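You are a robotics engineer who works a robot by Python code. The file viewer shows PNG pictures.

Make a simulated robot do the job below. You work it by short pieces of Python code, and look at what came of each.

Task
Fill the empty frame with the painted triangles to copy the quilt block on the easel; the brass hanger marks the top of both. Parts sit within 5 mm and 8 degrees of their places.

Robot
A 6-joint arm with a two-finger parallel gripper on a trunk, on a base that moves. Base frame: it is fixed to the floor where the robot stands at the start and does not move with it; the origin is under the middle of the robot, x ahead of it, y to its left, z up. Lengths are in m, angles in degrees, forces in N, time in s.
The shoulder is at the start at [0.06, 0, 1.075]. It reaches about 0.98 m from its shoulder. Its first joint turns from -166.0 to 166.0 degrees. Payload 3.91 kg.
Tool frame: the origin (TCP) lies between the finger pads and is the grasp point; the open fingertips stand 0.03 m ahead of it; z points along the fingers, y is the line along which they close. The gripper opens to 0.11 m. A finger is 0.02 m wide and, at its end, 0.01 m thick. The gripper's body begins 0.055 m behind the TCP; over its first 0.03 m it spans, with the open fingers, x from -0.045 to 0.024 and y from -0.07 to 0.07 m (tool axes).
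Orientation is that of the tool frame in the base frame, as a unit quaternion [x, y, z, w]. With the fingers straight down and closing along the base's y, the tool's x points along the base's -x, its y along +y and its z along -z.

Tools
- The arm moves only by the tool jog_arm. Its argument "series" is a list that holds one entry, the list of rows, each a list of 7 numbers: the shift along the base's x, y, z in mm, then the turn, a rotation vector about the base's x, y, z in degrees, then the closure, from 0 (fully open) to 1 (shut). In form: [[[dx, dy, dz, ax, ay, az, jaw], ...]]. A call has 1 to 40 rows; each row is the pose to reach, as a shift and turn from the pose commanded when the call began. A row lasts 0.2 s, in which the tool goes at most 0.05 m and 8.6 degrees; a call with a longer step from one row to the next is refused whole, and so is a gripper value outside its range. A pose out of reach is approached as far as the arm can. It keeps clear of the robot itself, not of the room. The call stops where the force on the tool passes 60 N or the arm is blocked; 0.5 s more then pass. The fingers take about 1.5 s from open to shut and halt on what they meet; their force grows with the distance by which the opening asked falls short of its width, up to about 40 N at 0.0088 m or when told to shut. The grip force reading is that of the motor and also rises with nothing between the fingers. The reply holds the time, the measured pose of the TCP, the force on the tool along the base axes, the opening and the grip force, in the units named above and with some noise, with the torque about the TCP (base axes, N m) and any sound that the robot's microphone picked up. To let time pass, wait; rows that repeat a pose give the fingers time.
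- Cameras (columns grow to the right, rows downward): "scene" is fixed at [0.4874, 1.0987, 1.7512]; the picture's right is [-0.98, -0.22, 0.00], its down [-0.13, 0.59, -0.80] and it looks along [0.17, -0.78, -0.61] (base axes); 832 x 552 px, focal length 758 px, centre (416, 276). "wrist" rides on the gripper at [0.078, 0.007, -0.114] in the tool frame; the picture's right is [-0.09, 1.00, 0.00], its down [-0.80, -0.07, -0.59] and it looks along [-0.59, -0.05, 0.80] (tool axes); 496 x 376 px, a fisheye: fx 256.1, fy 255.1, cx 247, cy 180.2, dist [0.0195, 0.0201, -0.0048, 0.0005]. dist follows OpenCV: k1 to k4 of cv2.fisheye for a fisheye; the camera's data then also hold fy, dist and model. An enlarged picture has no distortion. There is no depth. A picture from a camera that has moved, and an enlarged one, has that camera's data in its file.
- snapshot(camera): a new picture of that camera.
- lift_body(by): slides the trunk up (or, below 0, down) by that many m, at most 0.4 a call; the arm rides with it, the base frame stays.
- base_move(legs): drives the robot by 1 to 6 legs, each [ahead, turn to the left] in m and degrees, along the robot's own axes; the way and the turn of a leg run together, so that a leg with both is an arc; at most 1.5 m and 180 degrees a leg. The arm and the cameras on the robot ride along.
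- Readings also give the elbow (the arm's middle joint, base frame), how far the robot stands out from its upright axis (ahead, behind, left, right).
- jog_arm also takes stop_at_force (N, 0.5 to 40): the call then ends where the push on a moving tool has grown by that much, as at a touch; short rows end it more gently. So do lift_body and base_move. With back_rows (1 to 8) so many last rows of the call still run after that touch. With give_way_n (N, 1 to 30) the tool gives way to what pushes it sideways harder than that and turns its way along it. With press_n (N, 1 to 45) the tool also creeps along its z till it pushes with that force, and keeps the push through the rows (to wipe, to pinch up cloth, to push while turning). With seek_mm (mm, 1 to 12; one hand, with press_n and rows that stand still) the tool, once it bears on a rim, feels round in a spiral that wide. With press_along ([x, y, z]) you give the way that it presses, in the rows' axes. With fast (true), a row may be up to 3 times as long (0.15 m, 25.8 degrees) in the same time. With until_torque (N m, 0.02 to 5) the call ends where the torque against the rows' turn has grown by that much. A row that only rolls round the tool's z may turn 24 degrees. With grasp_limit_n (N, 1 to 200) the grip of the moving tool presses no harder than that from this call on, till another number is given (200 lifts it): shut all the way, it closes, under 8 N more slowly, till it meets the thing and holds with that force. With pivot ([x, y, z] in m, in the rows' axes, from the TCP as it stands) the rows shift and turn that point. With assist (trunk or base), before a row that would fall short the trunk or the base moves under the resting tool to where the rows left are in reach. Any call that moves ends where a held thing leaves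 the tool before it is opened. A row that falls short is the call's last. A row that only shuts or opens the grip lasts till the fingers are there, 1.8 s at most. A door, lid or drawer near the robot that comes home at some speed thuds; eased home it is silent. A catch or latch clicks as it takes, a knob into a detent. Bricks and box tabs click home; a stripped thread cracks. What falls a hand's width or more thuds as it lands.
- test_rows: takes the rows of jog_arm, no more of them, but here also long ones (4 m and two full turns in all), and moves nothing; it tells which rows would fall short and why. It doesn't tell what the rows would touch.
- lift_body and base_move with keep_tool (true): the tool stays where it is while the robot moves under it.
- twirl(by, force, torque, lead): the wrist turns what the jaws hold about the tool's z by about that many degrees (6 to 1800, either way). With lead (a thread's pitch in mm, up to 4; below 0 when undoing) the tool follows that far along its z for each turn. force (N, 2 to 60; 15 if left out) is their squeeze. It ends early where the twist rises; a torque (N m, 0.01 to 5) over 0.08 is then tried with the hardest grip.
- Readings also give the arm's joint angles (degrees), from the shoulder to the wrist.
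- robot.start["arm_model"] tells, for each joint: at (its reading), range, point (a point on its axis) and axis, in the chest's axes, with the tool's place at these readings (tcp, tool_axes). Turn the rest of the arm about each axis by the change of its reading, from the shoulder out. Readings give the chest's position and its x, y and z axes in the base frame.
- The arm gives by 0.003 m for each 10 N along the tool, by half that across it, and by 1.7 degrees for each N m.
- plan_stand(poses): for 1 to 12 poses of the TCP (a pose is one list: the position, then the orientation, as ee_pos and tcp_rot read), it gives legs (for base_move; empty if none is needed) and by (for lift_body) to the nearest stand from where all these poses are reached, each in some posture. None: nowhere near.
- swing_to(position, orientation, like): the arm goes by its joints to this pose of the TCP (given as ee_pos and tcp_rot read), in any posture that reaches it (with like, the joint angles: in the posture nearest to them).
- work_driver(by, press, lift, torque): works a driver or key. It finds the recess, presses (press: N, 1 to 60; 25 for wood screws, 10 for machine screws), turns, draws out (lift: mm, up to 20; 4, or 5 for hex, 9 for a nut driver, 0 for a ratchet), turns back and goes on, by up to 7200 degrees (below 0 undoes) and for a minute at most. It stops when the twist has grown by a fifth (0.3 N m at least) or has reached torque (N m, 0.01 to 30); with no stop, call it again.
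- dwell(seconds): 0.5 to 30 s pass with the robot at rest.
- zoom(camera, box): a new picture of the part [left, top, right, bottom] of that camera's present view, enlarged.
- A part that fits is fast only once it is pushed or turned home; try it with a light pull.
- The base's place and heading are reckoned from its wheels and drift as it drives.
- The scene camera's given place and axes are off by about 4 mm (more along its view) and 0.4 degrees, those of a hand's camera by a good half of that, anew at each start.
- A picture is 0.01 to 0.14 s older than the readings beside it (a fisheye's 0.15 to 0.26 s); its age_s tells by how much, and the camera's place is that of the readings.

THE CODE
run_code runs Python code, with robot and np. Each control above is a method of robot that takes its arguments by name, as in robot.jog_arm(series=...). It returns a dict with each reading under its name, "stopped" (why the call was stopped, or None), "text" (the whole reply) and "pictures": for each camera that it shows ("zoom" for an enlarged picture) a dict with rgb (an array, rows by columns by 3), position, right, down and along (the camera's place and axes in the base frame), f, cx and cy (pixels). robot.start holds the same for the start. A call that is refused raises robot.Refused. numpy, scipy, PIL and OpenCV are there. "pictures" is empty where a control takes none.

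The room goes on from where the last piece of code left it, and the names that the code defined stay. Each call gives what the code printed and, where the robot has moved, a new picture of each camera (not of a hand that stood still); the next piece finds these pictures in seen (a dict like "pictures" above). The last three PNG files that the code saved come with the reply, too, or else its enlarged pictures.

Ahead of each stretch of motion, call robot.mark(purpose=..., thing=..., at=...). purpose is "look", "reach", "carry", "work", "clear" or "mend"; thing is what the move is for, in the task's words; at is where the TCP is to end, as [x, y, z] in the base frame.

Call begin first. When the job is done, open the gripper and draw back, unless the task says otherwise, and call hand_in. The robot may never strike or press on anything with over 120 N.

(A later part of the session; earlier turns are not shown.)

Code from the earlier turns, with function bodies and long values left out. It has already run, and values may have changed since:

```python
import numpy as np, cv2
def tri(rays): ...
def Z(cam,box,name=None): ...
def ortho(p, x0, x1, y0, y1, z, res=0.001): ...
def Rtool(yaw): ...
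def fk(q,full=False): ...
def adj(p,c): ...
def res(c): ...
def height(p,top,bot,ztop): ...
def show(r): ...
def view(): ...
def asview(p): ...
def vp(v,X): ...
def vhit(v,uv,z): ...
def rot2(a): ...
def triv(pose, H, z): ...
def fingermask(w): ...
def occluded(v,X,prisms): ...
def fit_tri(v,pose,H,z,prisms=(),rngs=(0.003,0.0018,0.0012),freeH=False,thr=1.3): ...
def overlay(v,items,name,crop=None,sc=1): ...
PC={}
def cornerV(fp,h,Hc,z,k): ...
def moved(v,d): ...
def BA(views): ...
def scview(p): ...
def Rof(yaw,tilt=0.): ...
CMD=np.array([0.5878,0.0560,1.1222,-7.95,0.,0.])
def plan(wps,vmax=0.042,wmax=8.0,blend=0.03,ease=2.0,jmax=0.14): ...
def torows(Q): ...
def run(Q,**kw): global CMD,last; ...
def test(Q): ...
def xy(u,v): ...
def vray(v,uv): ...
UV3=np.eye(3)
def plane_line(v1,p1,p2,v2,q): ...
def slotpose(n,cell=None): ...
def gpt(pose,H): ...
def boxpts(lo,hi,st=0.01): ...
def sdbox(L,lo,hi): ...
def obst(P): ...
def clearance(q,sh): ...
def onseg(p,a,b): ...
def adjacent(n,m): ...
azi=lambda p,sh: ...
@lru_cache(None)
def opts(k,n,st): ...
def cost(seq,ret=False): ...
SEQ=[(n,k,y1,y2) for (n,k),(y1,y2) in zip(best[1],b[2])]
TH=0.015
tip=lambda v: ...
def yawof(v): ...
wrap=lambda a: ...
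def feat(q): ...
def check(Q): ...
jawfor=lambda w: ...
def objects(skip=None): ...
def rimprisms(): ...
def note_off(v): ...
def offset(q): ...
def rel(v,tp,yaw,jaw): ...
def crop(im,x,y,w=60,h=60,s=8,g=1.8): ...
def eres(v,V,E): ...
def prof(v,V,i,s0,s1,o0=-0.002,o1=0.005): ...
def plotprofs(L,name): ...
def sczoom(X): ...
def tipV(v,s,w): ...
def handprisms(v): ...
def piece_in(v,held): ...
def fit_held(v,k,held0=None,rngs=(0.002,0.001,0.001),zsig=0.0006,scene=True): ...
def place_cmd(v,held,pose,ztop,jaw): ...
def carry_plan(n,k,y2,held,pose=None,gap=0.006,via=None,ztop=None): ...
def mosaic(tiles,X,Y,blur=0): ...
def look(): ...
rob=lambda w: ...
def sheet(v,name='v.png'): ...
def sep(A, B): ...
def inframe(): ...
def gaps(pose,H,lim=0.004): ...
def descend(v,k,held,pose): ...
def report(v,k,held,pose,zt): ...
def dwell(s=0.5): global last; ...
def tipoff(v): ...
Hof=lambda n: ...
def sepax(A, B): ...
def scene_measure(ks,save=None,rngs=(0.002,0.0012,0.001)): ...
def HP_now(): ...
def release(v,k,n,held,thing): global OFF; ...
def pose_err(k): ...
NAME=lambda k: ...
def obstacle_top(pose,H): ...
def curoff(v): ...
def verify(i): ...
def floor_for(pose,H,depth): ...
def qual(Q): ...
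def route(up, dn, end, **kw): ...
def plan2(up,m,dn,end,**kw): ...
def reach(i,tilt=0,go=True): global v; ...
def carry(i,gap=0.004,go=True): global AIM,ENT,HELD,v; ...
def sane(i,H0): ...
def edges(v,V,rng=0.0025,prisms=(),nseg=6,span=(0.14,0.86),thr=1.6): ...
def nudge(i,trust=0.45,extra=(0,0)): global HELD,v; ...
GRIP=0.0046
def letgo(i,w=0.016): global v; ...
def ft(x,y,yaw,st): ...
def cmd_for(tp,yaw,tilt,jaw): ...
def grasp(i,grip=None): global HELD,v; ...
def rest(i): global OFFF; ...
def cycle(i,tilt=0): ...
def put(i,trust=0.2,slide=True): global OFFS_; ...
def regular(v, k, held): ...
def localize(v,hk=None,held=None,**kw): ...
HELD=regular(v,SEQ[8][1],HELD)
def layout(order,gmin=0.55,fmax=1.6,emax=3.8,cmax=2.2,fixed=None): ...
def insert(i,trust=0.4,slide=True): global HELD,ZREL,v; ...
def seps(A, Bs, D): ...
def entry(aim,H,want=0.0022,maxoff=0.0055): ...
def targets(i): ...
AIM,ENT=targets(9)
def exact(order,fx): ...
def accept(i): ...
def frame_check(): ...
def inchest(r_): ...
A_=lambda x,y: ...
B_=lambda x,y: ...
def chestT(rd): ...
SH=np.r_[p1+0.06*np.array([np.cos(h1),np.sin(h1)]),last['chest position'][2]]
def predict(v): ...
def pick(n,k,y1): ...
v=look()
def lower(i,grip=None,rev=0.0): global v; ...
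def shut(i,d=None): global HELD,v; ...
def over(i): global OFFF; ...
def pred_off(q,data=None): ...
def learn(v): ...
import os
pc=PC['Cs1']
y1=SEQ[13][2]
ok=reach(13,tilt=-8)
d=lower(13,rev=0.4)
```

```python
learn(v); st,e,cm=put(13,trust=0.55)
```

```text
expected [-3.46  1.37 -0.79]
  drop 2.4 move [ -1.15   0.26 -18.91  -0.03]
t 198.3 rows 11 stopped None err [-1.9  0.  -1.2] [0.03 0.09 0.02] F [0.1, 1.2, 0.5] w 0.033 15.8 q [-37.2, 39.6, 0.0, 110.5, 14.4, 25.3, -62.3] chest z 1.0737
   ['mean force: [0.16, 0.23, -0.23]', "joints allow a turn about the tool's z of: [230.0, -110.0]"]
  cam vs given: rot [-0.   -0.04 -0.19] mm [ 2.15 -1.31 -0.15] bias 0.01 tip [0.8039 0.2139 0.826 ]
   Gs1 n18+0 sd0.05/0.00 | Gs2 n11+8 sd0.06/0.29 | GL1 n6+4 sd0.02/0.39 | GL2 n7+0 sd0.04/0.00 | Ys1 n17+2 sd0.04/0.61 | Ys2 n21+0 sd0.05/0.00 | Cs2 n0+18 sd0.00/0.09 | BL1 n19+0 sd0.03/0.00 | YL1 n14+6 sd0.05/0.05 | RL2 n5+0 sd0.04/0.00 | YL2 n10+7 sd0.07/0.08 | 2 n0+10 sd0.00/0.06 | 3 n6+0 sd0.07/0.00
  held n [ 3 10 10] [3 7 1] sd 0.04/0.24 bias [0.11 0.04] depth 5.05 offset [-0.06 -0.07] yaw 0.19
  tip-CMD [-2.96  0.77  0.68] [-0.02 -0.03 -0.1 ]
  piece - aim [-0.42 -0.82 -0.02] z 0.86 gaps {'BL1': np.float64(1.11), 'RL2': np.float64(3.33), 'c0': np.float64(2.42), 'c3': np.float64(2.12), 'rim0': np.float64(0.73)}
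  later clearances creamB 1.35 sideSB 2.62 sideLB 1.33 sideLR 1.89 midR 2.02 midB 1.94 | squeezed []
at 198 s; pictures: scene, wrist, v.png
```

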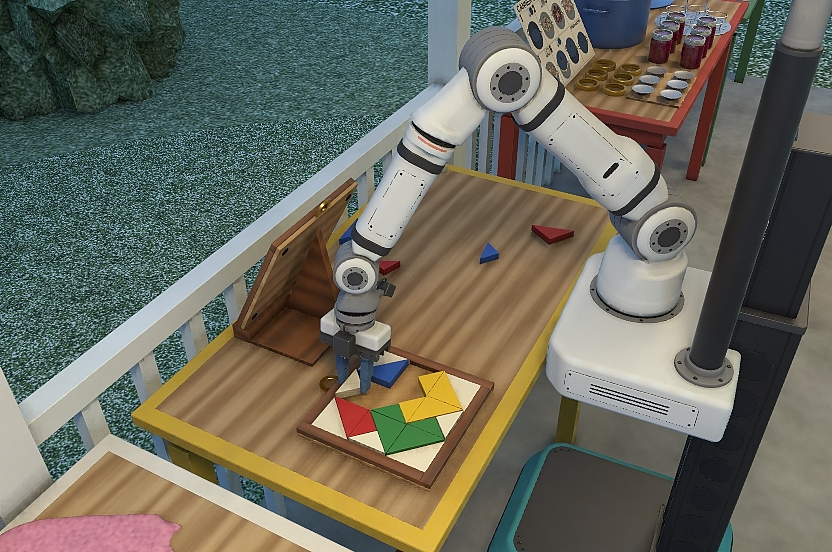

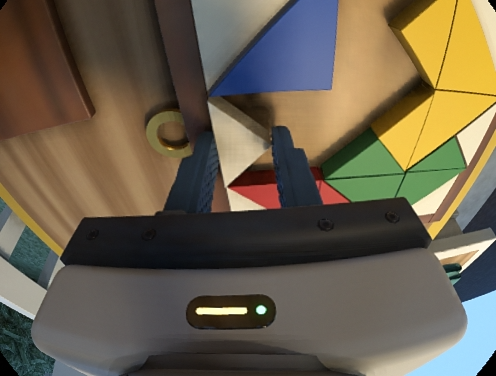

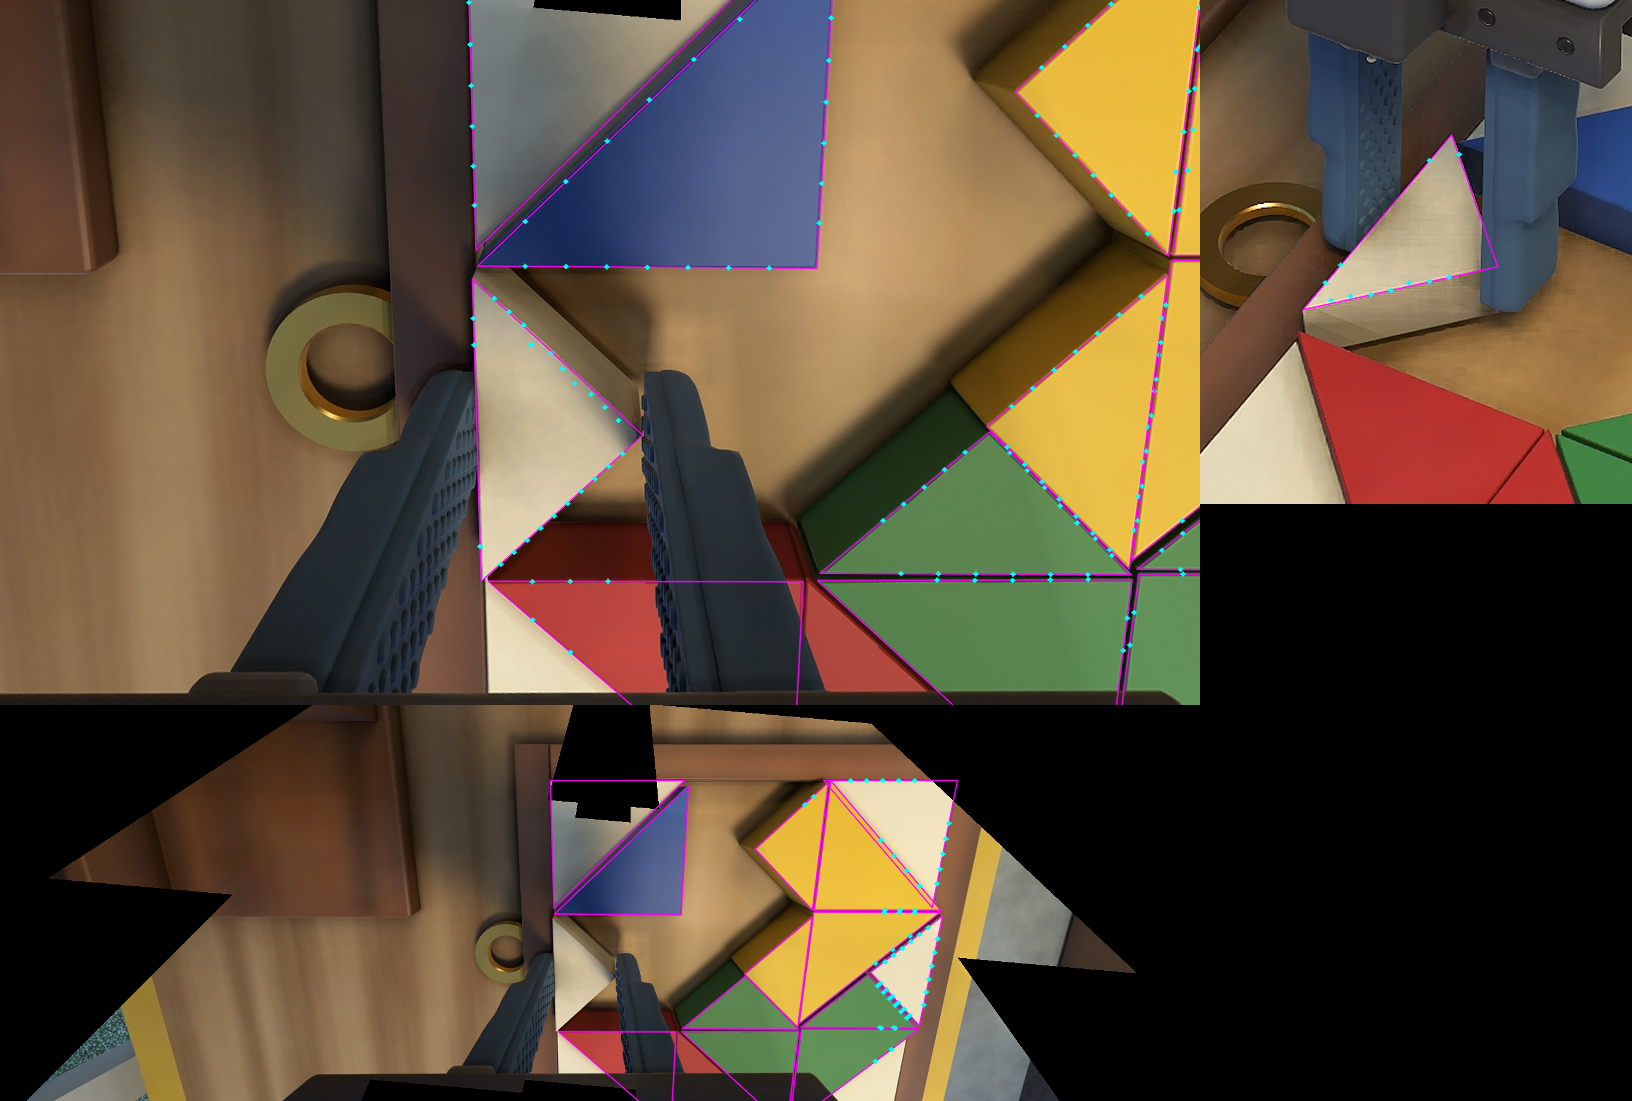

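```python
letgo(13); os.remove('r.png')
ok=reach(14); print(ok); verify(13)
```

```text
t 199.1 rows 1 stopped None err [-0.9  0.1 -0.4] [0.03 0.09 0.02] F [0.3, -0.5, 0.6] w 0.0491 0.1 q [-37.2, 39.5, 0.0, 110.5, 14.3, 25.4, -62.2] chest z 1.0737
   ['mean force: [0.34, -0.17, -0.25]', "joints allow a turn about the tool's z of: [230.0, -110.0]"]
  cam vs given: rot [ 0.02  0.   -0.09] mm [ 0.69 -1.22 -0.46] bias 0.01 tip [0.8039 0.214  0.8266]
   Gs1 n15+0 sd0.05/0.00 | Cs1 n21+0 sd0.07/0.00 d[-0.15, -0.37, 0.0] | Gs2 n13+8 sd0.08/0.47 | GL1 n6+3 sd0.03/0.68 | GL2 n6+0 sd0.02/0.00 | Ys1 n17+2 sd0.04/0.55 | Ys2 n21+0 sd0.04/0.00 | Cs2 n0+18 sd0.00/0.04 | BL1 n19+0 sd0.03/0.00 | YL1 n14+5 sd0.04/0.12 | RL2 n6+0 sd0.07/0.00 | YL2 n10+7 sd0.05/0.06 | 2 n0+10 sd0.00/0.10 | 3 n6+0 sd0.01/0.00
  in tool axes: hand moved [ 0.11 -0.  ] piece moved [-0.4   0.04] turned 0.00
t 200.4 rows 2 stopped None err [-3.   1.2 -1.7] [0.03 0.09 0.02] F [0.5, -0.1, -0.1] w 0.0491 0.1 q [-37.4, 37.3, 0.0, 110.7, 13.3, 27.3, -61.0] chest z 1.0737
   ["joints allow a turn about the tool's z of: [230.0, -110.0]"]
rows 25 min clearance 0.041 reach 0.4 0.749 roll -55.0 -44.0
t 205.8 rows 25 stopped None err [-0.5  0.6 -2.6] [ 0.01  0.23 -0.14] F [-0.1, 0.9, -0.2] w 0.0491 0.1 q [37.1, 71.5, 0.0, 40.6, -0.1, 68.0, -43.2] chest z 1.0737
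   ["joints allow a turn about the tool's z of: [210.0, -120.0]"]
  cam vs given: rot [ 0.07 -0.06 -0.11] mm [1.22 0.   0.27] bias 0.09 tip [ 0.8326 -0.5955  0.8287]
   Bs2 n15+0 sd0.06/0.00 | Cs4 n21+0 sd0.01/0.00
  tip-CMD [-2.99  3.24  0.24] [ 0.11  0.11 -0.29]
  to grasp [ -0.59   0.09 -15.6 ]
True
  scene Cs1 [8 8 8] mean 0.07 sd 0.02 moved [0.06 0.31 0.03]
   creamR drop 3.3 shift to apex, along [0.07 0.08] off nominal [-0.26 -0.25  0.01] {'BL1': 1.04, 'RL2': 3.42, 'c0': 2.54, 'c3': 2.1, 'rim0': 0.81}
at 206 s; pictures: scene, wrist, v.png
```

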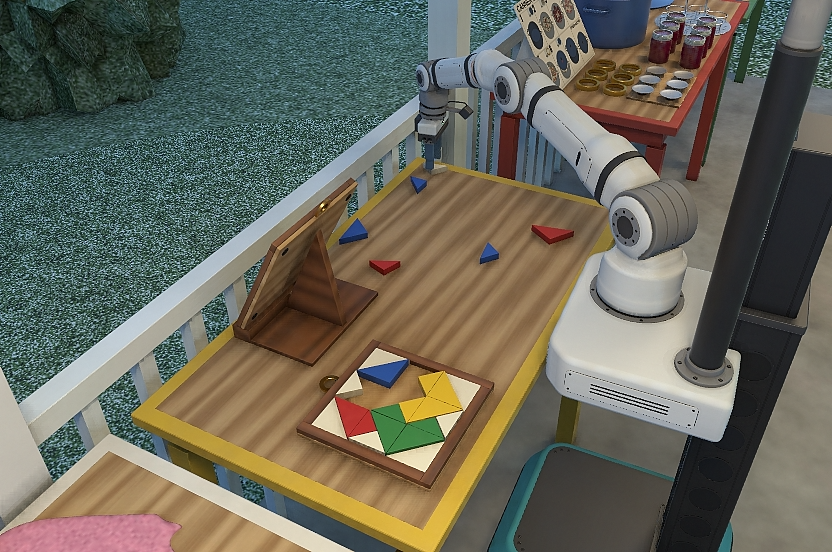

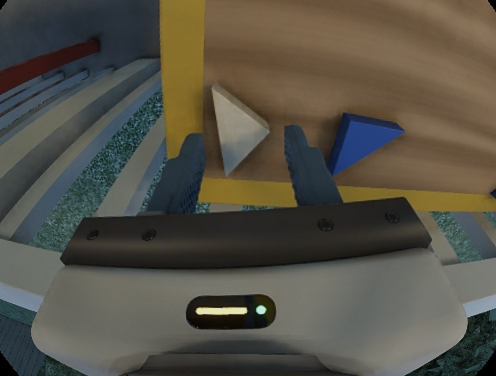

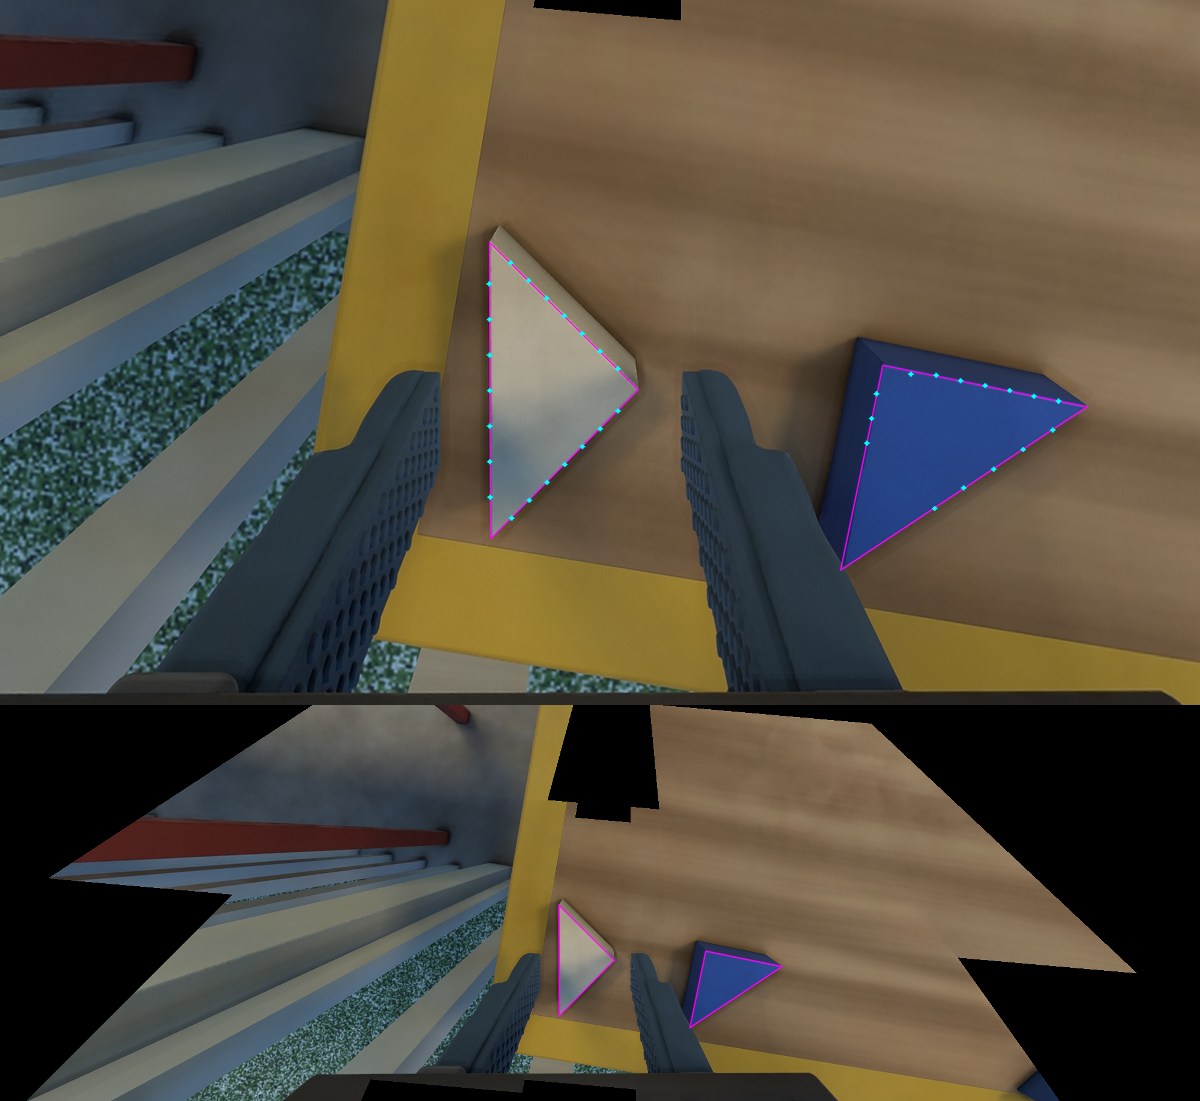

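```python
if grasp(14): print(over(14))
```

```text
t 207.5 rows 4 stopped None err [-1.3 -0.5 -2.1] [-0.1   0.23 -0.13] F [0.1, 0.1, 0.2] w 0.033 16.3 q [37.2, 73.2, 0.0, 39.7, -0.1, 67.3, -43.7] chest z 1.0737
   ["joints allow a turn about the tool's z of: [210.0, -120.0]"]
  cam vs given: rot [ 0.04  0.04 -0.13] mm [ 0.23 -0.2  -1.05] bias 0.07 tip [ 0.8319 -0.5971  0.8124]
   Bs2 n18+0 sd0.05/0.00
  held n [ 3 10 10] [2 0 5] sd 0.03/0.79 bias [0.19 0.06] depth 5.31 offset [0.16 0.1 ] yaw 0.26
  tip-CMD [-3.39  1.65  0.24] [ 0.11  0.18 -0.24]
  OFFF [-2.81  0.87 -0.28]
  plan: final [-0. -0.] entry [1.8 0.3] clear 1.39 {'Ys1': 1.4, 'BL1': 1.44, 'YL2': 3.18, 'c2': 3.9, 'c3': 1.56, 'rim3': 1.39}
rows 25 min clearance 0.044 reach 0.383 0.749 roll -44.0 43.0
t 212.6 rows 25 stopped None err [-3.5  3.4 -0.1] [0.13 0.1  0.16] F [-0.2, 0.6, -0.1] w 0.033 15.7 q [-39.5, 29.0, 0.0, 128.9, 1.0, 22.1, 41.9] chest z 1.0738
   ['mean force: [0.45, -0.44, -0.72]', "joints allow a turn about the tool's z of: [130.0, -210.0]"]
  cam vs given: rot [ 0.09  0.1  -0.05] mm [ 2.4  -1.24 -0.98] bias 0.08 tip [0.6975 0.1546 0.8445]
   Gs1 n21+0 sd0.05/0.00 | Gs2 n18+1 sd0.13/0.46 | GL1 n19+0 sd0.12/0.00 d[-0.02, -0.13, -0.01] | GL2 n20+0 sd0.13/0.00 | Ys1 n13+0 sd0.04/0.00 | Ys2 n21+0 sd0.06/0.00 d[-0.19, 0.01, 0.05] | Cs2 n10+10 sd0.06/0.11 | BL1 n3+0 sd0.21/0.00 | Cs3 n12+10 sd0.05/0.07 | Rs1 n20+1 sd0.11/0.01 | YL1 n19+0 sd0.11/0.00 d[0.13, 0.07, 0.1] | RL2 n12+0 sd0.18/0.00 d[0.16, -0.06, 0.16] | YL2 n19+0 sd0.03/0.00 d[-0.03, 0.16, 0.01] | 1 n0+12 sd0.00/0.13 | 2 n6+0 sd0.26/0.00
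  held n [ 3 10 10] [2 0 6] sd 0.07/0.93 bias [0.06 0.05] depth 5.34 offset [ 0.01 -0.14] yaw 0.16
  tip-CMD [-3.62  2.51  1.83] [ 0.27  0.21 -0.05]
  piece - aim [-0.95  1.57  0.03] z 2.13 gaps {'Ys1': np.float64(-0.41), 'BL1': np.float64(1.71), 'YL2': np.float64(1.92), 'c2': np.float64(3.84), 'c3': np.float64(3.4), 'rim3': np.float64(2.64)}
  sane True slip [-0.18 -0.04 -0.03  0.04] refs 247
True
at 213 s; pictures: scene, wrist, v.png
```

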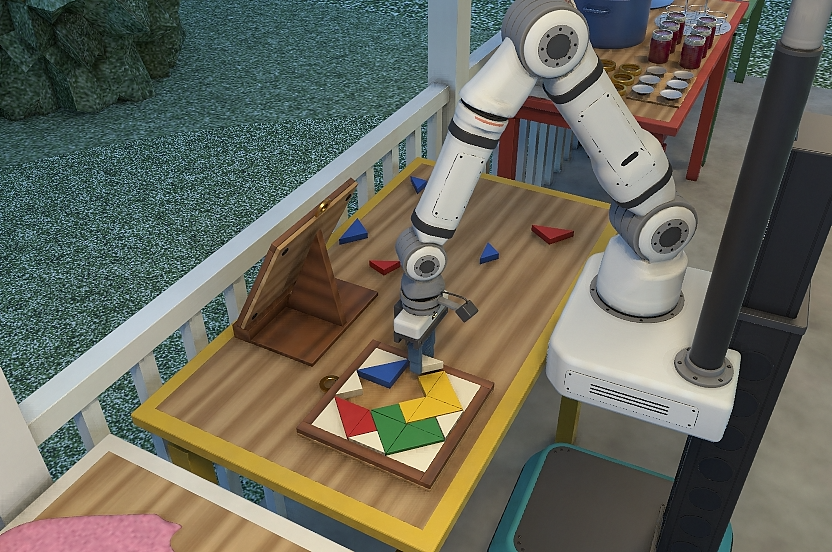

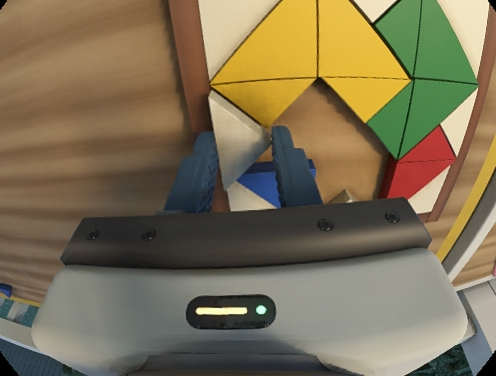

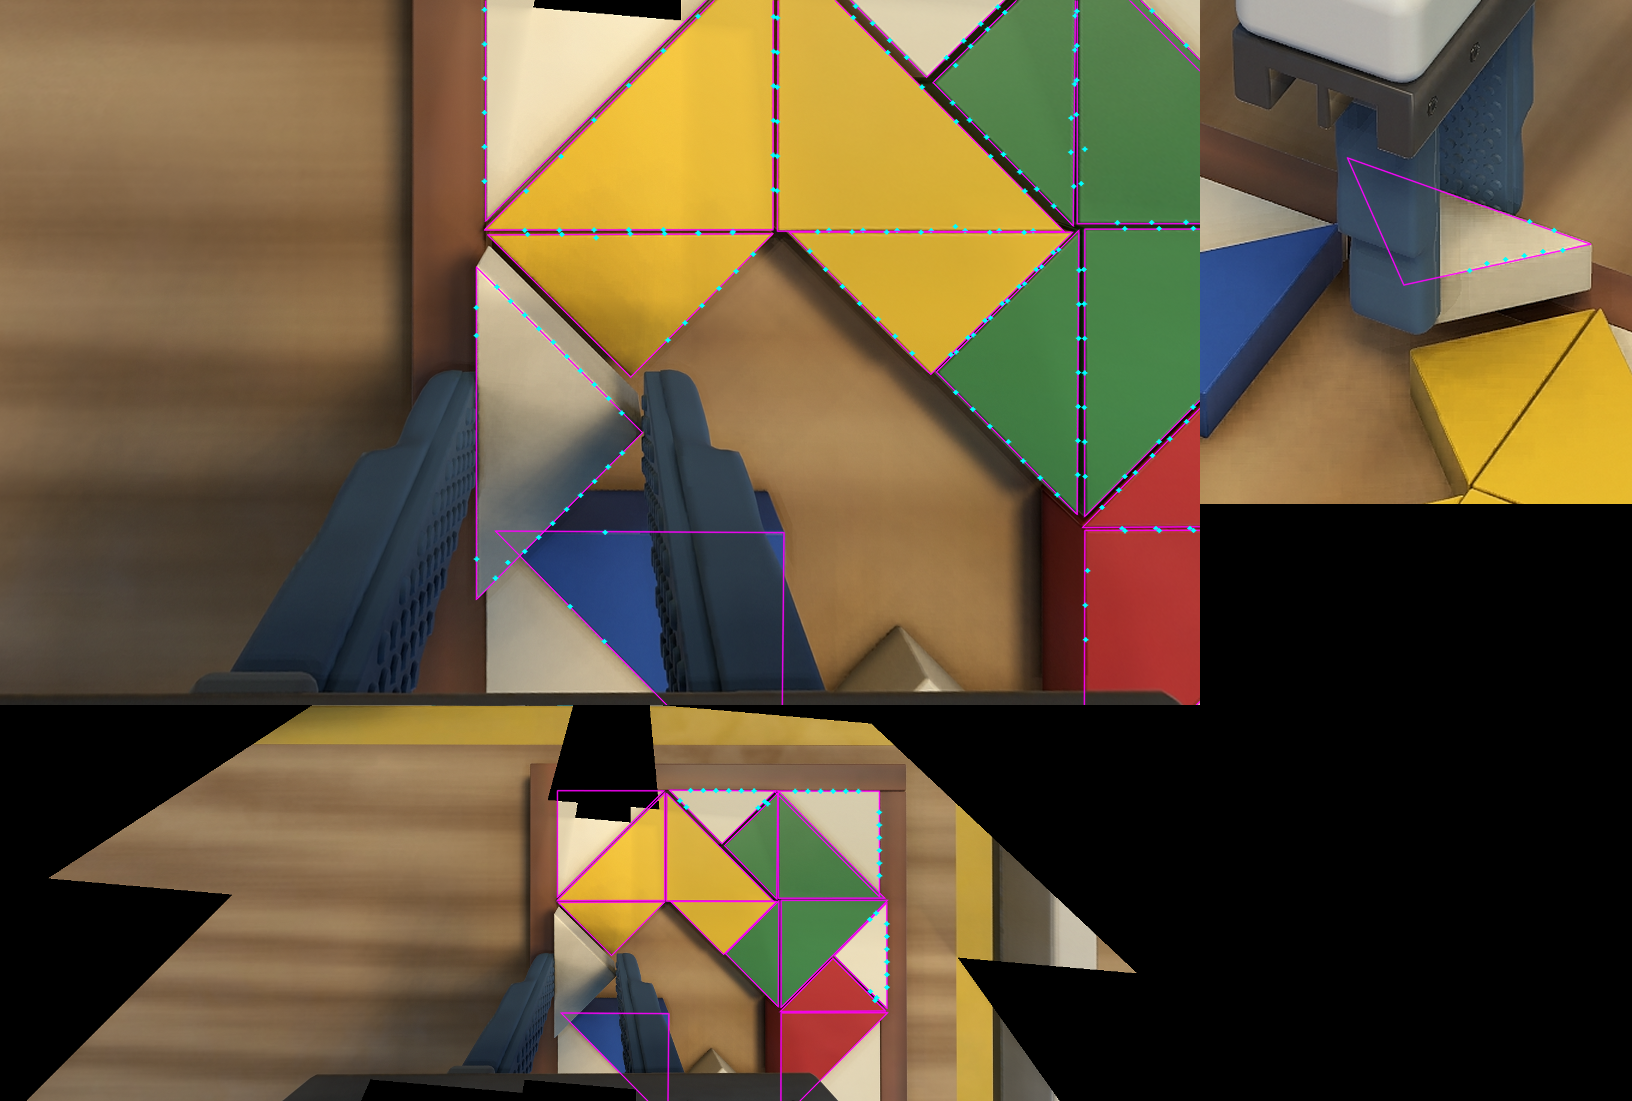

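```python
def stage(i,trust=0.5,gap=0.0022):
    global v,HELD
    n,k,_,_=SEQ[i]; zt=obstacle_top(AIM,PC[k]['H'])+gap+TH; q=place_cmd(v,HELD,ENT,zt,CMD[5]); q[:3]+=(curoff(v)-pred_off(CMD))*(1-trust)
    print('  stage',((q-CMD)[:4]*[1000,1000,1000,1]).round(2)); run(np.array([q,q,q]),stop_at_force=5); v=look(); HELD=localize(v,k,HELD); tipoff(v); learn(v); sheet(v); return report(v,k,HELD,ENT,zt)
learn(v); e=stage(14); print(pred_off(CMD)*1000)
```

```text
stage [ 0.64 -0.9  -4.12 -0.03]
t 213.4 rows 3 stopped None err [-2.7  2.  -1. ] [0.24 0.08 0.19] F [-0.9, 0.0, -0.4] w 0.033 16.1 q [-39.2, 29.6, 0.0, 129.0, 1.0, 21.4, 41.5] chest z 1.0738
   ['mean force: [0.27, -0.26, -0.13]', "joints allow a turn about the tool's z of: [130.0, -210.0]"]
  cam vs given: rot [ 0.14  0.03 -0.01] mm [ 2.48  0.47 -1.78] bias 0.09 tip [0.6983 0.1534 0.8393]
   Gs1 n21+0 sd0.03/0.00 | Gs2 n18+2 sd0.20/0.44 | GL1 n17+2 sd0.08/0.04 | GL2 n19+2 sd0.13/0.53 | Ys1 n13+0 sd0.03/0.00 | Ys2 n21+0 sd0.09/0.00 | Cs2 n8+10 sd0.06/0.17 | BL1 n5+0 sd0.05/0.00 | Cs3 n8+12 sd0.03/0.09 | Rs1 n17+4 sd0.13/0.09 | YL1 n19+0 sd0.06/0.00 | RL2 n11+2 sd0.05/0.30 | YL2 n19+0 sd0.03/0.00 | 1 n0+12 sd0.00/0.14 | 2 n6+0 sd0.07/0.00
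  held n [ 3 10 10] [2 0 6] sd 0.05/1.77 bias [0.08 0.05] depth 5.35 offset [-0.07 -0.09] yaw 0.22
  tip-CMD [-3.46  2.25  0.72] [0.34 0.13 0.03]
  piece - aim [-0.21  0.44  0.09] z -0.29 gaps {'Ys1': np.float64(1.01), 'BL1': np.float64(1.36), 'YL2': np.float64(2.95), 'c2': np.float64(3.91), 'c3': np.float64(2.08), 'rim3': np.float64(1.71)}
[-3.05727571  1.34281303  0.28287757]
at 213 s; pictures: scene, wrist, v.png
```

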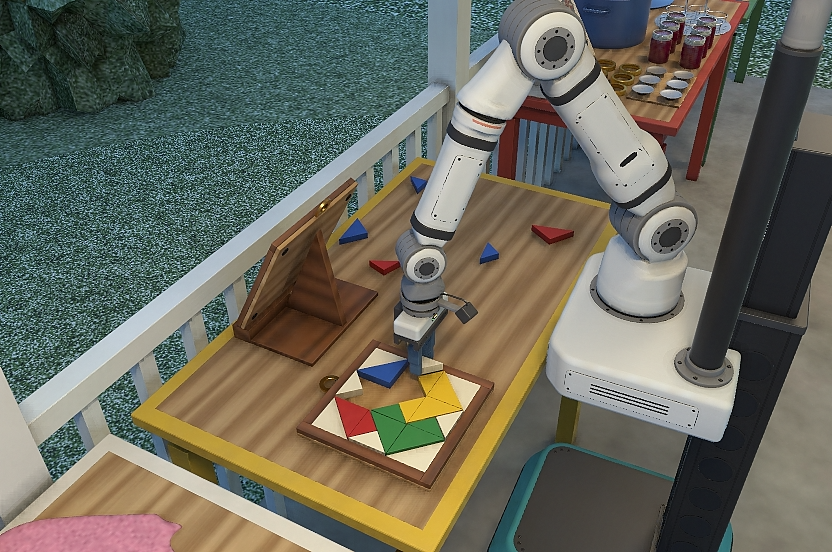

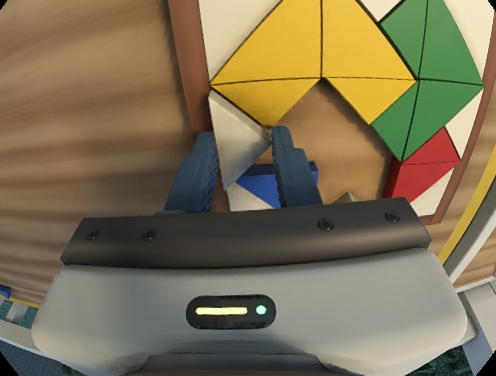

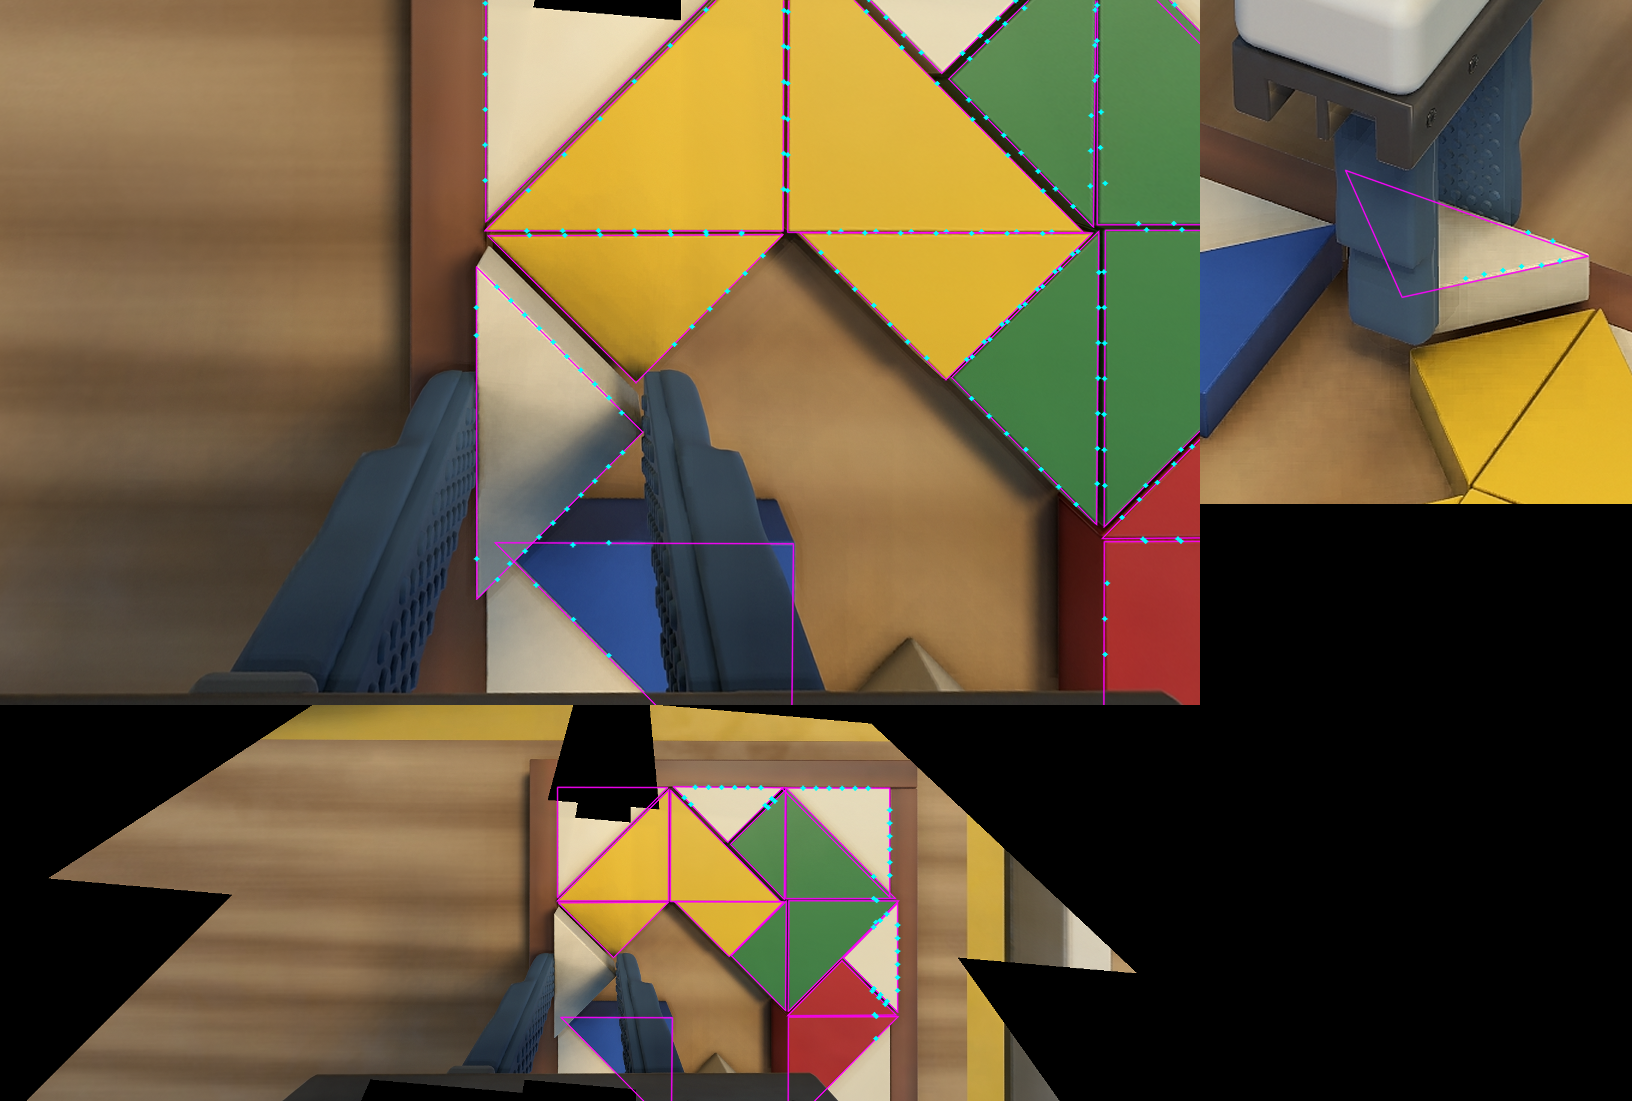

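```python
st,e,cm=put(14,trust=0.55)
```

```text
expected [-3.06  1.34  0.28]
  drop 6.5 move [  0.05  -0.04 -10.17  -0.09]
t 215.2 rows 8 stopped None err [-2.   1.4 -1.9] [0.13 0.1  0.28] F [0.5, -0.2, -1.0] w 0.033 16.3 q [-39.2, 31.2, 0.0, 129.1, 1.1, 19.7, 41.4] chest z 1.0737
   ['mean force: [0.25, 0.12, -0.11]', "joints allow a turn about the tool's z of: [130.0, -210.0]"]
  cam vs given: rot [ 0.11  0.03 -0.05] mm [ 1.27 -0.2  -2.  ] bias 0.08 tip [0.6976 0.1523 0.8281]
   Gs1 n21+0 sd0.03/0.00 | Gs2 n17+2 sd0.17/0.43 | GL1 n13+4 sd0.09/0.07 | GL2 n15+5 sd0.08/0.08 | Ys1 n12+0 sd0.03/0.00 | Ys2 n21+0 sd0.10/0.00 | Cs2 n8+10 sd0.06/0.19 | BL1 n4+0 sd0.31/0.00 d[0.12, -0.01, 0.05] | Cs3 n2+18 sd0.12/0.16 | Rs1 n12+8 sd0.15/0.11 | YL1 n19+0 sd0.06/0.00 | RL2 n6+4 sd0.04/0.19 | YL2 n19+0 sd0.06/0.00 | 1 n0+12 sd0.00/0.15 | 2 n6+0 sd0.06/0.00
  held n [ 3 10 10] [2 0 6] sd 0.04/0.59 bias [0.08 0.04] depth 5.47 offset [-0.13 -0.1 ] yaw 0.18
  tip-CMD [-2.46  1.52 -0.34] [0.32 0.13 0.07]
  piece - aim [ 0.77 -0.31  0.04] z -0.74 gaps {'Ys1': np.float64(1.51), 'BL1': np.float64(2.62), 'YL2': np.float64(2.47), 'c2': np.float64(2.69), 'c3': np.float64(1.56), 'rim3': np.float64(0.51)}
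  later clearances sideSB 2.62 sideLB 1.25 sideLR 1.87 midR 2.14 midB 1.85 | squeezed []
at 215 s; pictures: scene, wrist, v.png
```

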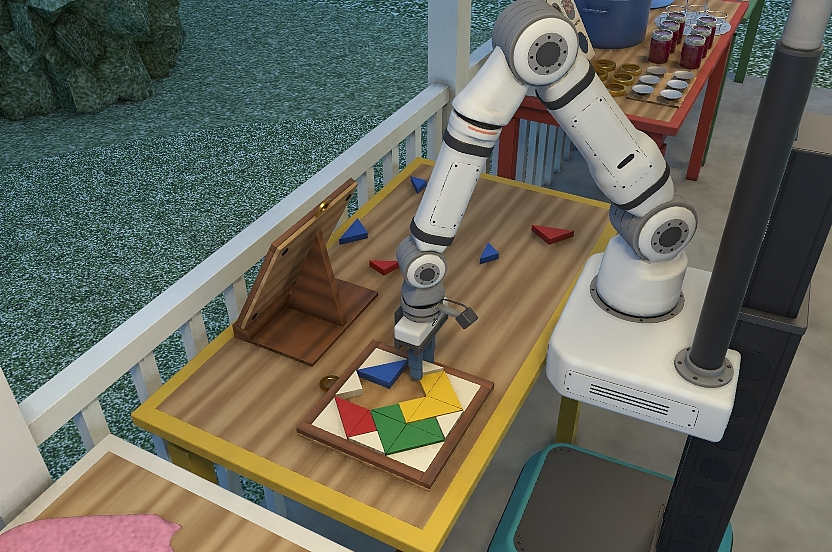

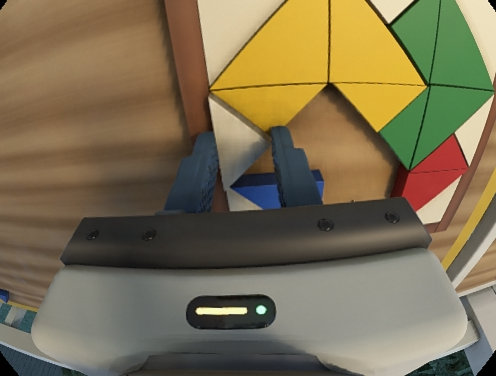

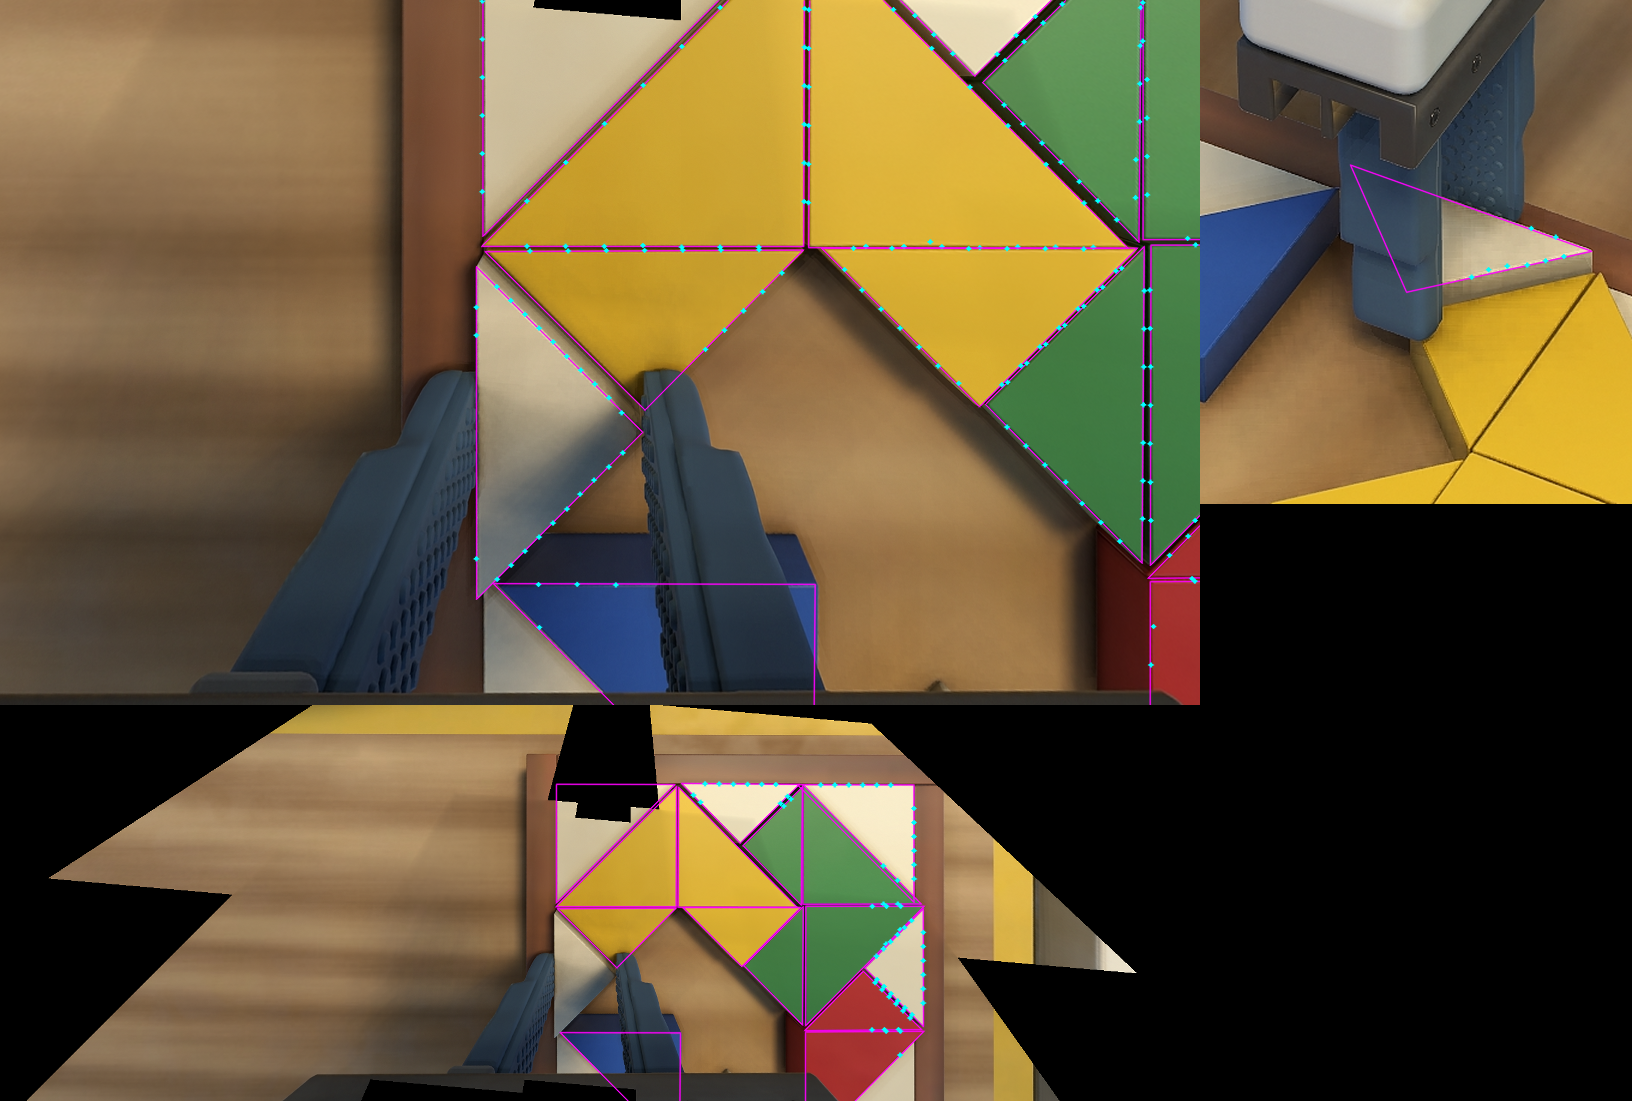

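```python
x=piece_in(v,HELD); fx=[B for B,_ in inframe().values()]; H=PC['Cs4']['H']
for du,dv in((0,0),(-0.5,0),(-1,0),(-1.5,0),(-1,-0.3)):
    p=x[:3].copy(); p[:2]+=UV3[:2,:2]@np.array([du,dv])/1000
    for order in (['sideSB','sideLB','sideLR','midR','midB'],['sideLB','sideSB','sideLR','midR','midB'],['sideSB','sideLR','sideLB','midR','midB']):
        c,X=exact(order,fx+[triv(p,H,0)[:,:2]]); print(du,dv,order,c.round(2),X[:,9].round(2))
for k,p_ in PC.items():
    if p_['where']=='frame': print(k,p_['slot'],((p_['pose']-slotpose(p_['slot']))[:2]@UV3[:2,:2]*1000).round(2),pose_err(k)[2])
```

```text
0 0 ['sideSB', 'sideLB', 'sideLR', 'midR', 'midB'] [2.62 1.25 1.87 2.14 1.85] [0. 0. 0. 0. 0.]
0 0 ['sideLB', 'sideSB', 'sideLR', 'midR', 'midB'] [1.25 2.62 1.84 1.76 1.52] [0. 0. 0. 0. 0.]
0 0 ['sideSB', 'sideLR', 'sideLB', 'midR', 'midB'] [2.62 1.87 1.25 2.14 1.85] [0. 0. 0. 0. 0.]
-0.5 0 ['sideSB', 'sideLB', 'sideLR', 'midR', 'midB'] [2.62 1.26 1.87 2.1  1.86] [0. 0. 0. 0. 0.]
-0.5 0 ['sideLB', 'sideSB', 'sideLR', 'midR', 'midB'] [1.26 2.62 1.87 1.84 1.76] [0. 0. 0. 0. 0.]
-0.5 0 ['sideSB', 'sideLR', 'sideLB', 'midR', 'midB'] [2.62 1.87 1.26 2.1  1.86] [0. 0. 0. 0. 0.]
-1 0 ['sideSB', 'sideLB', 'sideLR', 'midR', 'midB'] [2.62 1.26 1.87 2.1  1.86] [0. 0. 0. 0. 0.]
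-1 0 ['sideLB', 'sideSB', 'sideLR', 'midR', 'midB'] [1.26 2.62 1.87 1.85 1.81] [0. 0. 0. 0. 0.]
-1 0 ['sideSB', 'sideLR', 'sideLB', 'midR', 'midB'] [2.62 1.87 1.26 2.1  1.86] [0. 0. 0. 0. 0.]
-1.5 0 ['sideSB', 'sideLB', 'sideLR', 'midR', 'midB'] [2.62 1.26 1.87 2.1  1.86] [0. 0. 0. 0. 0.]
-1.5 0 ['sideLB', 'sideSB', 'sideLR', 'midR', 'midB'] [1.26 2.62 1.87 1.85 1.81] [0. 0. 0. 0. 0.]
-1.5 0 ['sideSB', 'sideLR', 'sideLB', 'midR', 'midB'] [2.62 1.87 1.26 2.1  1.86] [0. 0. 0. 0. 0.]
-1 -0.3 ['sideSB', 'sideLB', 'sideLR', 'midR', 'midB'] [2.62 1.26 1.87 2.1  1.86] [0. 0. 0. 0. 0.]
-1 -0.3 ['sideLB', 'sideSB', 'sideLR', 'midR', 'midB'] [1.26 2.62 1.87 1.85 1.81] [0. 0. 0. 0. 0.]
-1 -0.3 ['sideSB', 'sideLR', 'sideLB', 'midR', 'midB'] [2.62 1.87 1.26 2.1  1.86] [0. 0. 0. 0. 0.]
Gs1 midG [-1.37  0.87] -0.36
Cs1 creamR [-0.18 -0.31] 0.01
Gs2 sideSG [0.76 0.23] -0.48
GL1 corG [-0.64 -0.49] 0.02
GL2 sideLG [-0.76  1.18] -0.07
Ys1 sideSY [ 0.24 -0.23] 0.19
Ys2 midY [-0.19  0.54] -0.08
Cs2 creamY [ 0.02 -0.3 ] -0.42
BL1 corB [0.14 1.13] -0.49
Cs3 creamG [-0.04 -0.22] 0.13
Rs1 sideSR [ 0.86 -0.21] 0.15
YL1 sideLY [ 1.07 -1.2 ] -0.22
RL2 corR [0.36 1.11] -0.07
YL2 corY [ 0.61 -0.97] -0.12
at 215 s; pictures: none, as the robot has not moved
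```

```python
letgo(14); os.remove('r.png')
if reach(15):
    verify(14)
    if grasp(15): print(over(15))
```

```text
t 216.0 rows 1 stopped None err [-1.8  1.4 -2.2] [0.   0.   0.05] F [0.3, -0.2, 0.4] w 0.0491 0.0 q [-39.3, 31.3, 0.0, 129.0, 0.1, 19.8, 42.7] chest z 1.0737
   ['mean force: [0.5, -0.31, -0.46]', "joints allow a turn about the tool's z of: [130.0, -210.0]"]
  cam vs given: rot [-0.05 -0.03 -0.18] mm [ 0.62 -1.42 -2.51] bias 0.07 tip [0.6979 0.1521 0.8278]
   Gs1 n21+0 sd0.04/0.00 | Gs2 n17+2 sd0.11/0.36 | GL1 n13+6 sd0.09/0.11 | GL2 n15+6 sd0.06/0.21 | Ys1 n19+0 sd0.05/0.00 | Ys2 n21+0 sd0.11/0.00 | Cs2 n8+12 sd0.06/0.19 | BL1 n5+0 sd0.11/0.00 d[0.15, -0.0, 0.01] | Cs3 n0+18 sd0.00/0.10 | Rs1 n12+9 sd0.19/0.12 | YL1 n19+0 sd0.08/0.00 | RL2 n6+4 sd0.04/0.12 | YL2 n18+0 sd0.06/0.00 | Cs4 n21+0 sd0.05/0.00 d[0.44, 0.52, 0.5] | 1 n0+12 sd0.00/0.18 | 2 n6+0 sd0.03/0.00
  in tool axes: hand moved [ 0.38 -0.19] piece moved [0.28 0.61] turned 0.50
t 216.9 rows 2 stopped None err [-1.4  2.5 -2.4] [0.   0.   0.05] F [-0.4, -0.4, 1.1] w 0.0491 0.0 q [-39.4, 28.4, 0.0, 129.1, 0.1, 22.6, 42.8] chest z 1.0737
   ["joints allow a turn about the tool's z of: [130.0, -210.0]"]
rows 17 min clearance 0.137 reach 0.321 0.399 roll -121.0 43.0
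t 220.4 rows 17 stopped None err [-2.  -0.9 -3.4] [0.   0.   0.17] F [-0.6, -0.2, 0.1] w 0.0491 0.0 q [25.6, 28.9, 0.0, 135.3, -0.1, 15.7, -120.9] chest z 1.0738
   ["joints allow a turn about the tool's z of: [290.0, -50.0]"]
  cam vs given: rot [ 0.04 -0.08 -0.25] mm [1.44 0.14 0.18] bias 0.10 tip [ 0.6301 -0.2518  0.8287]
   RL1 n0+18 sd0.00/0.03 | Bs1 n21+0 sd0.08/0.00 d[-0.35, -0.02, -0.01]
  tip-CMD [-4.67  0.64 -0.75] [ 0.01  0.03 -0.24]
  to grasp [  1.38   2.45 -15.61]
  scene Cs4 [8 8 8] mean 0.05 sd 0.01 moved [ 0.39 -0.27  0.07]
   creamB drop 5.8 shift to apex, along [ 0.45 -0.74] off nominal [ 1.6  -0.06  0.6 ] {'Ys1': 1.76, 'BL1': 1.55, 'YL2': 3.3, 'c2': 3.3, 'c3': 1.6, 'rim3': 0.64}
t 222.1 rows 4 stopped None err [-2.6 -0.6 -3.9] [ 0.    0.   -0.12] F [1.3, 1.5, 0.4] w 0.0331 15.9 q [25.2, 31.4, 0.0, 135.3, -0.2, 13.4, -120.3] chest z 1.0738
   ["joints allow a turn about the tool's z of: [290.0, -50.0]"]
  cam vs given: rot [ 0.07 -0.19 -0.12] mm [ 2.68 -0.48 -1.01] bias 0.08 tip [ 0.6313 -0.2499  0.8129]
   RL1 n0+16 sd0.00/0.09
  held n [ 3 10 10] [2 7 7] sd 0.10/0.02 bias [0.14 0.04] depth 4.74 offset [ 0.97 -0.18] yaw -0.23
  tip-CMD [-3.87  1.53 -0.13] [ 0.03 -0.06 -0.2 ]
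  OFFF [-3.25  0.89  0.04]
  plan: final [0.02 0.7 ] entry [-3.5  2.7] clear 2.23 {'Cs1': 2.25, 'BL1': 2.23}
rows 19 min clearance 0.089 reach 0.343 0.495 roll -121.0 44.0
t 226.0 rows 19 stopped None err [-3.1  2.8 -3.6] [-0.08  0.24 -0.08] F [1.2, -0.1, 0.3] w 0.0331 15.6 q [-40.8, 37.2, 0.0, 111.2, 0.0, 31.8, 44.1] chest z 1.0737
   ['mean force: [0.43, -0.28, -0.58]', "joints allow a turn about the tool's z of: [130.0, -210.0]"]
  cam vs given: rot [-0.11  0.1  -0.24] mm [ 0.54 -1.45 -0.37] bias 0.09 tip [0.7778 0.2074 0.842 ]
   Gs1 n19+0 sd0.07/0.00 | Gs2 n0+5 sd0.00/0.11 | GL1 n0+16 sd0.00/0.27 | GL2 n14+6 sd0.06/0.11 | Ys1 n12+6 sd0.06/0.20 | Ys2 n10+0 sd0.08/0.00 d[0.17, -0.08, 0.02] | BL1 n10+0 sd0.55/0.00 | Cs3 n20+0 sd0.05/0.00 | Rs1 n21+0 sd0.05/0.00 | YL1 n0+3 sd0.00/0.06 | RL2 n16+0 sd0.08/0.00 d[-0.2, -0.05, 0.03] | YL2 n0+15 sd0.00/0.04 | Cs4 n21+0 sd0.11/0.00 d[-0.46, 0.39, -0.01] | 0 n11+0 sd0.05/0.00 | 1 n0+5 sd0.00/0.11 | 2 n0+5 sd0.00/0.08 | 3 n7+0 sd0.02/0.00
  held n [ 3 10 10] [2 0 6] sd 0.06/0.10 bias [0.1  0.07] depth 4.61 offset [ 1.19 -0.17] yaw 0.20
  tip-CMD [-3.51  2.84 -1.  ] [-0.08  0.23 -0.34]
  piece - aim [-0.09  1.91 -0.14] z -1.17 gaps {'Cs1': np.float64(1.34)}
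  sane True slip [ 0.22 -0.07  0.11 -0.14] refs 222
True
at 226 s; pictures: scene, wrist, v.png
```

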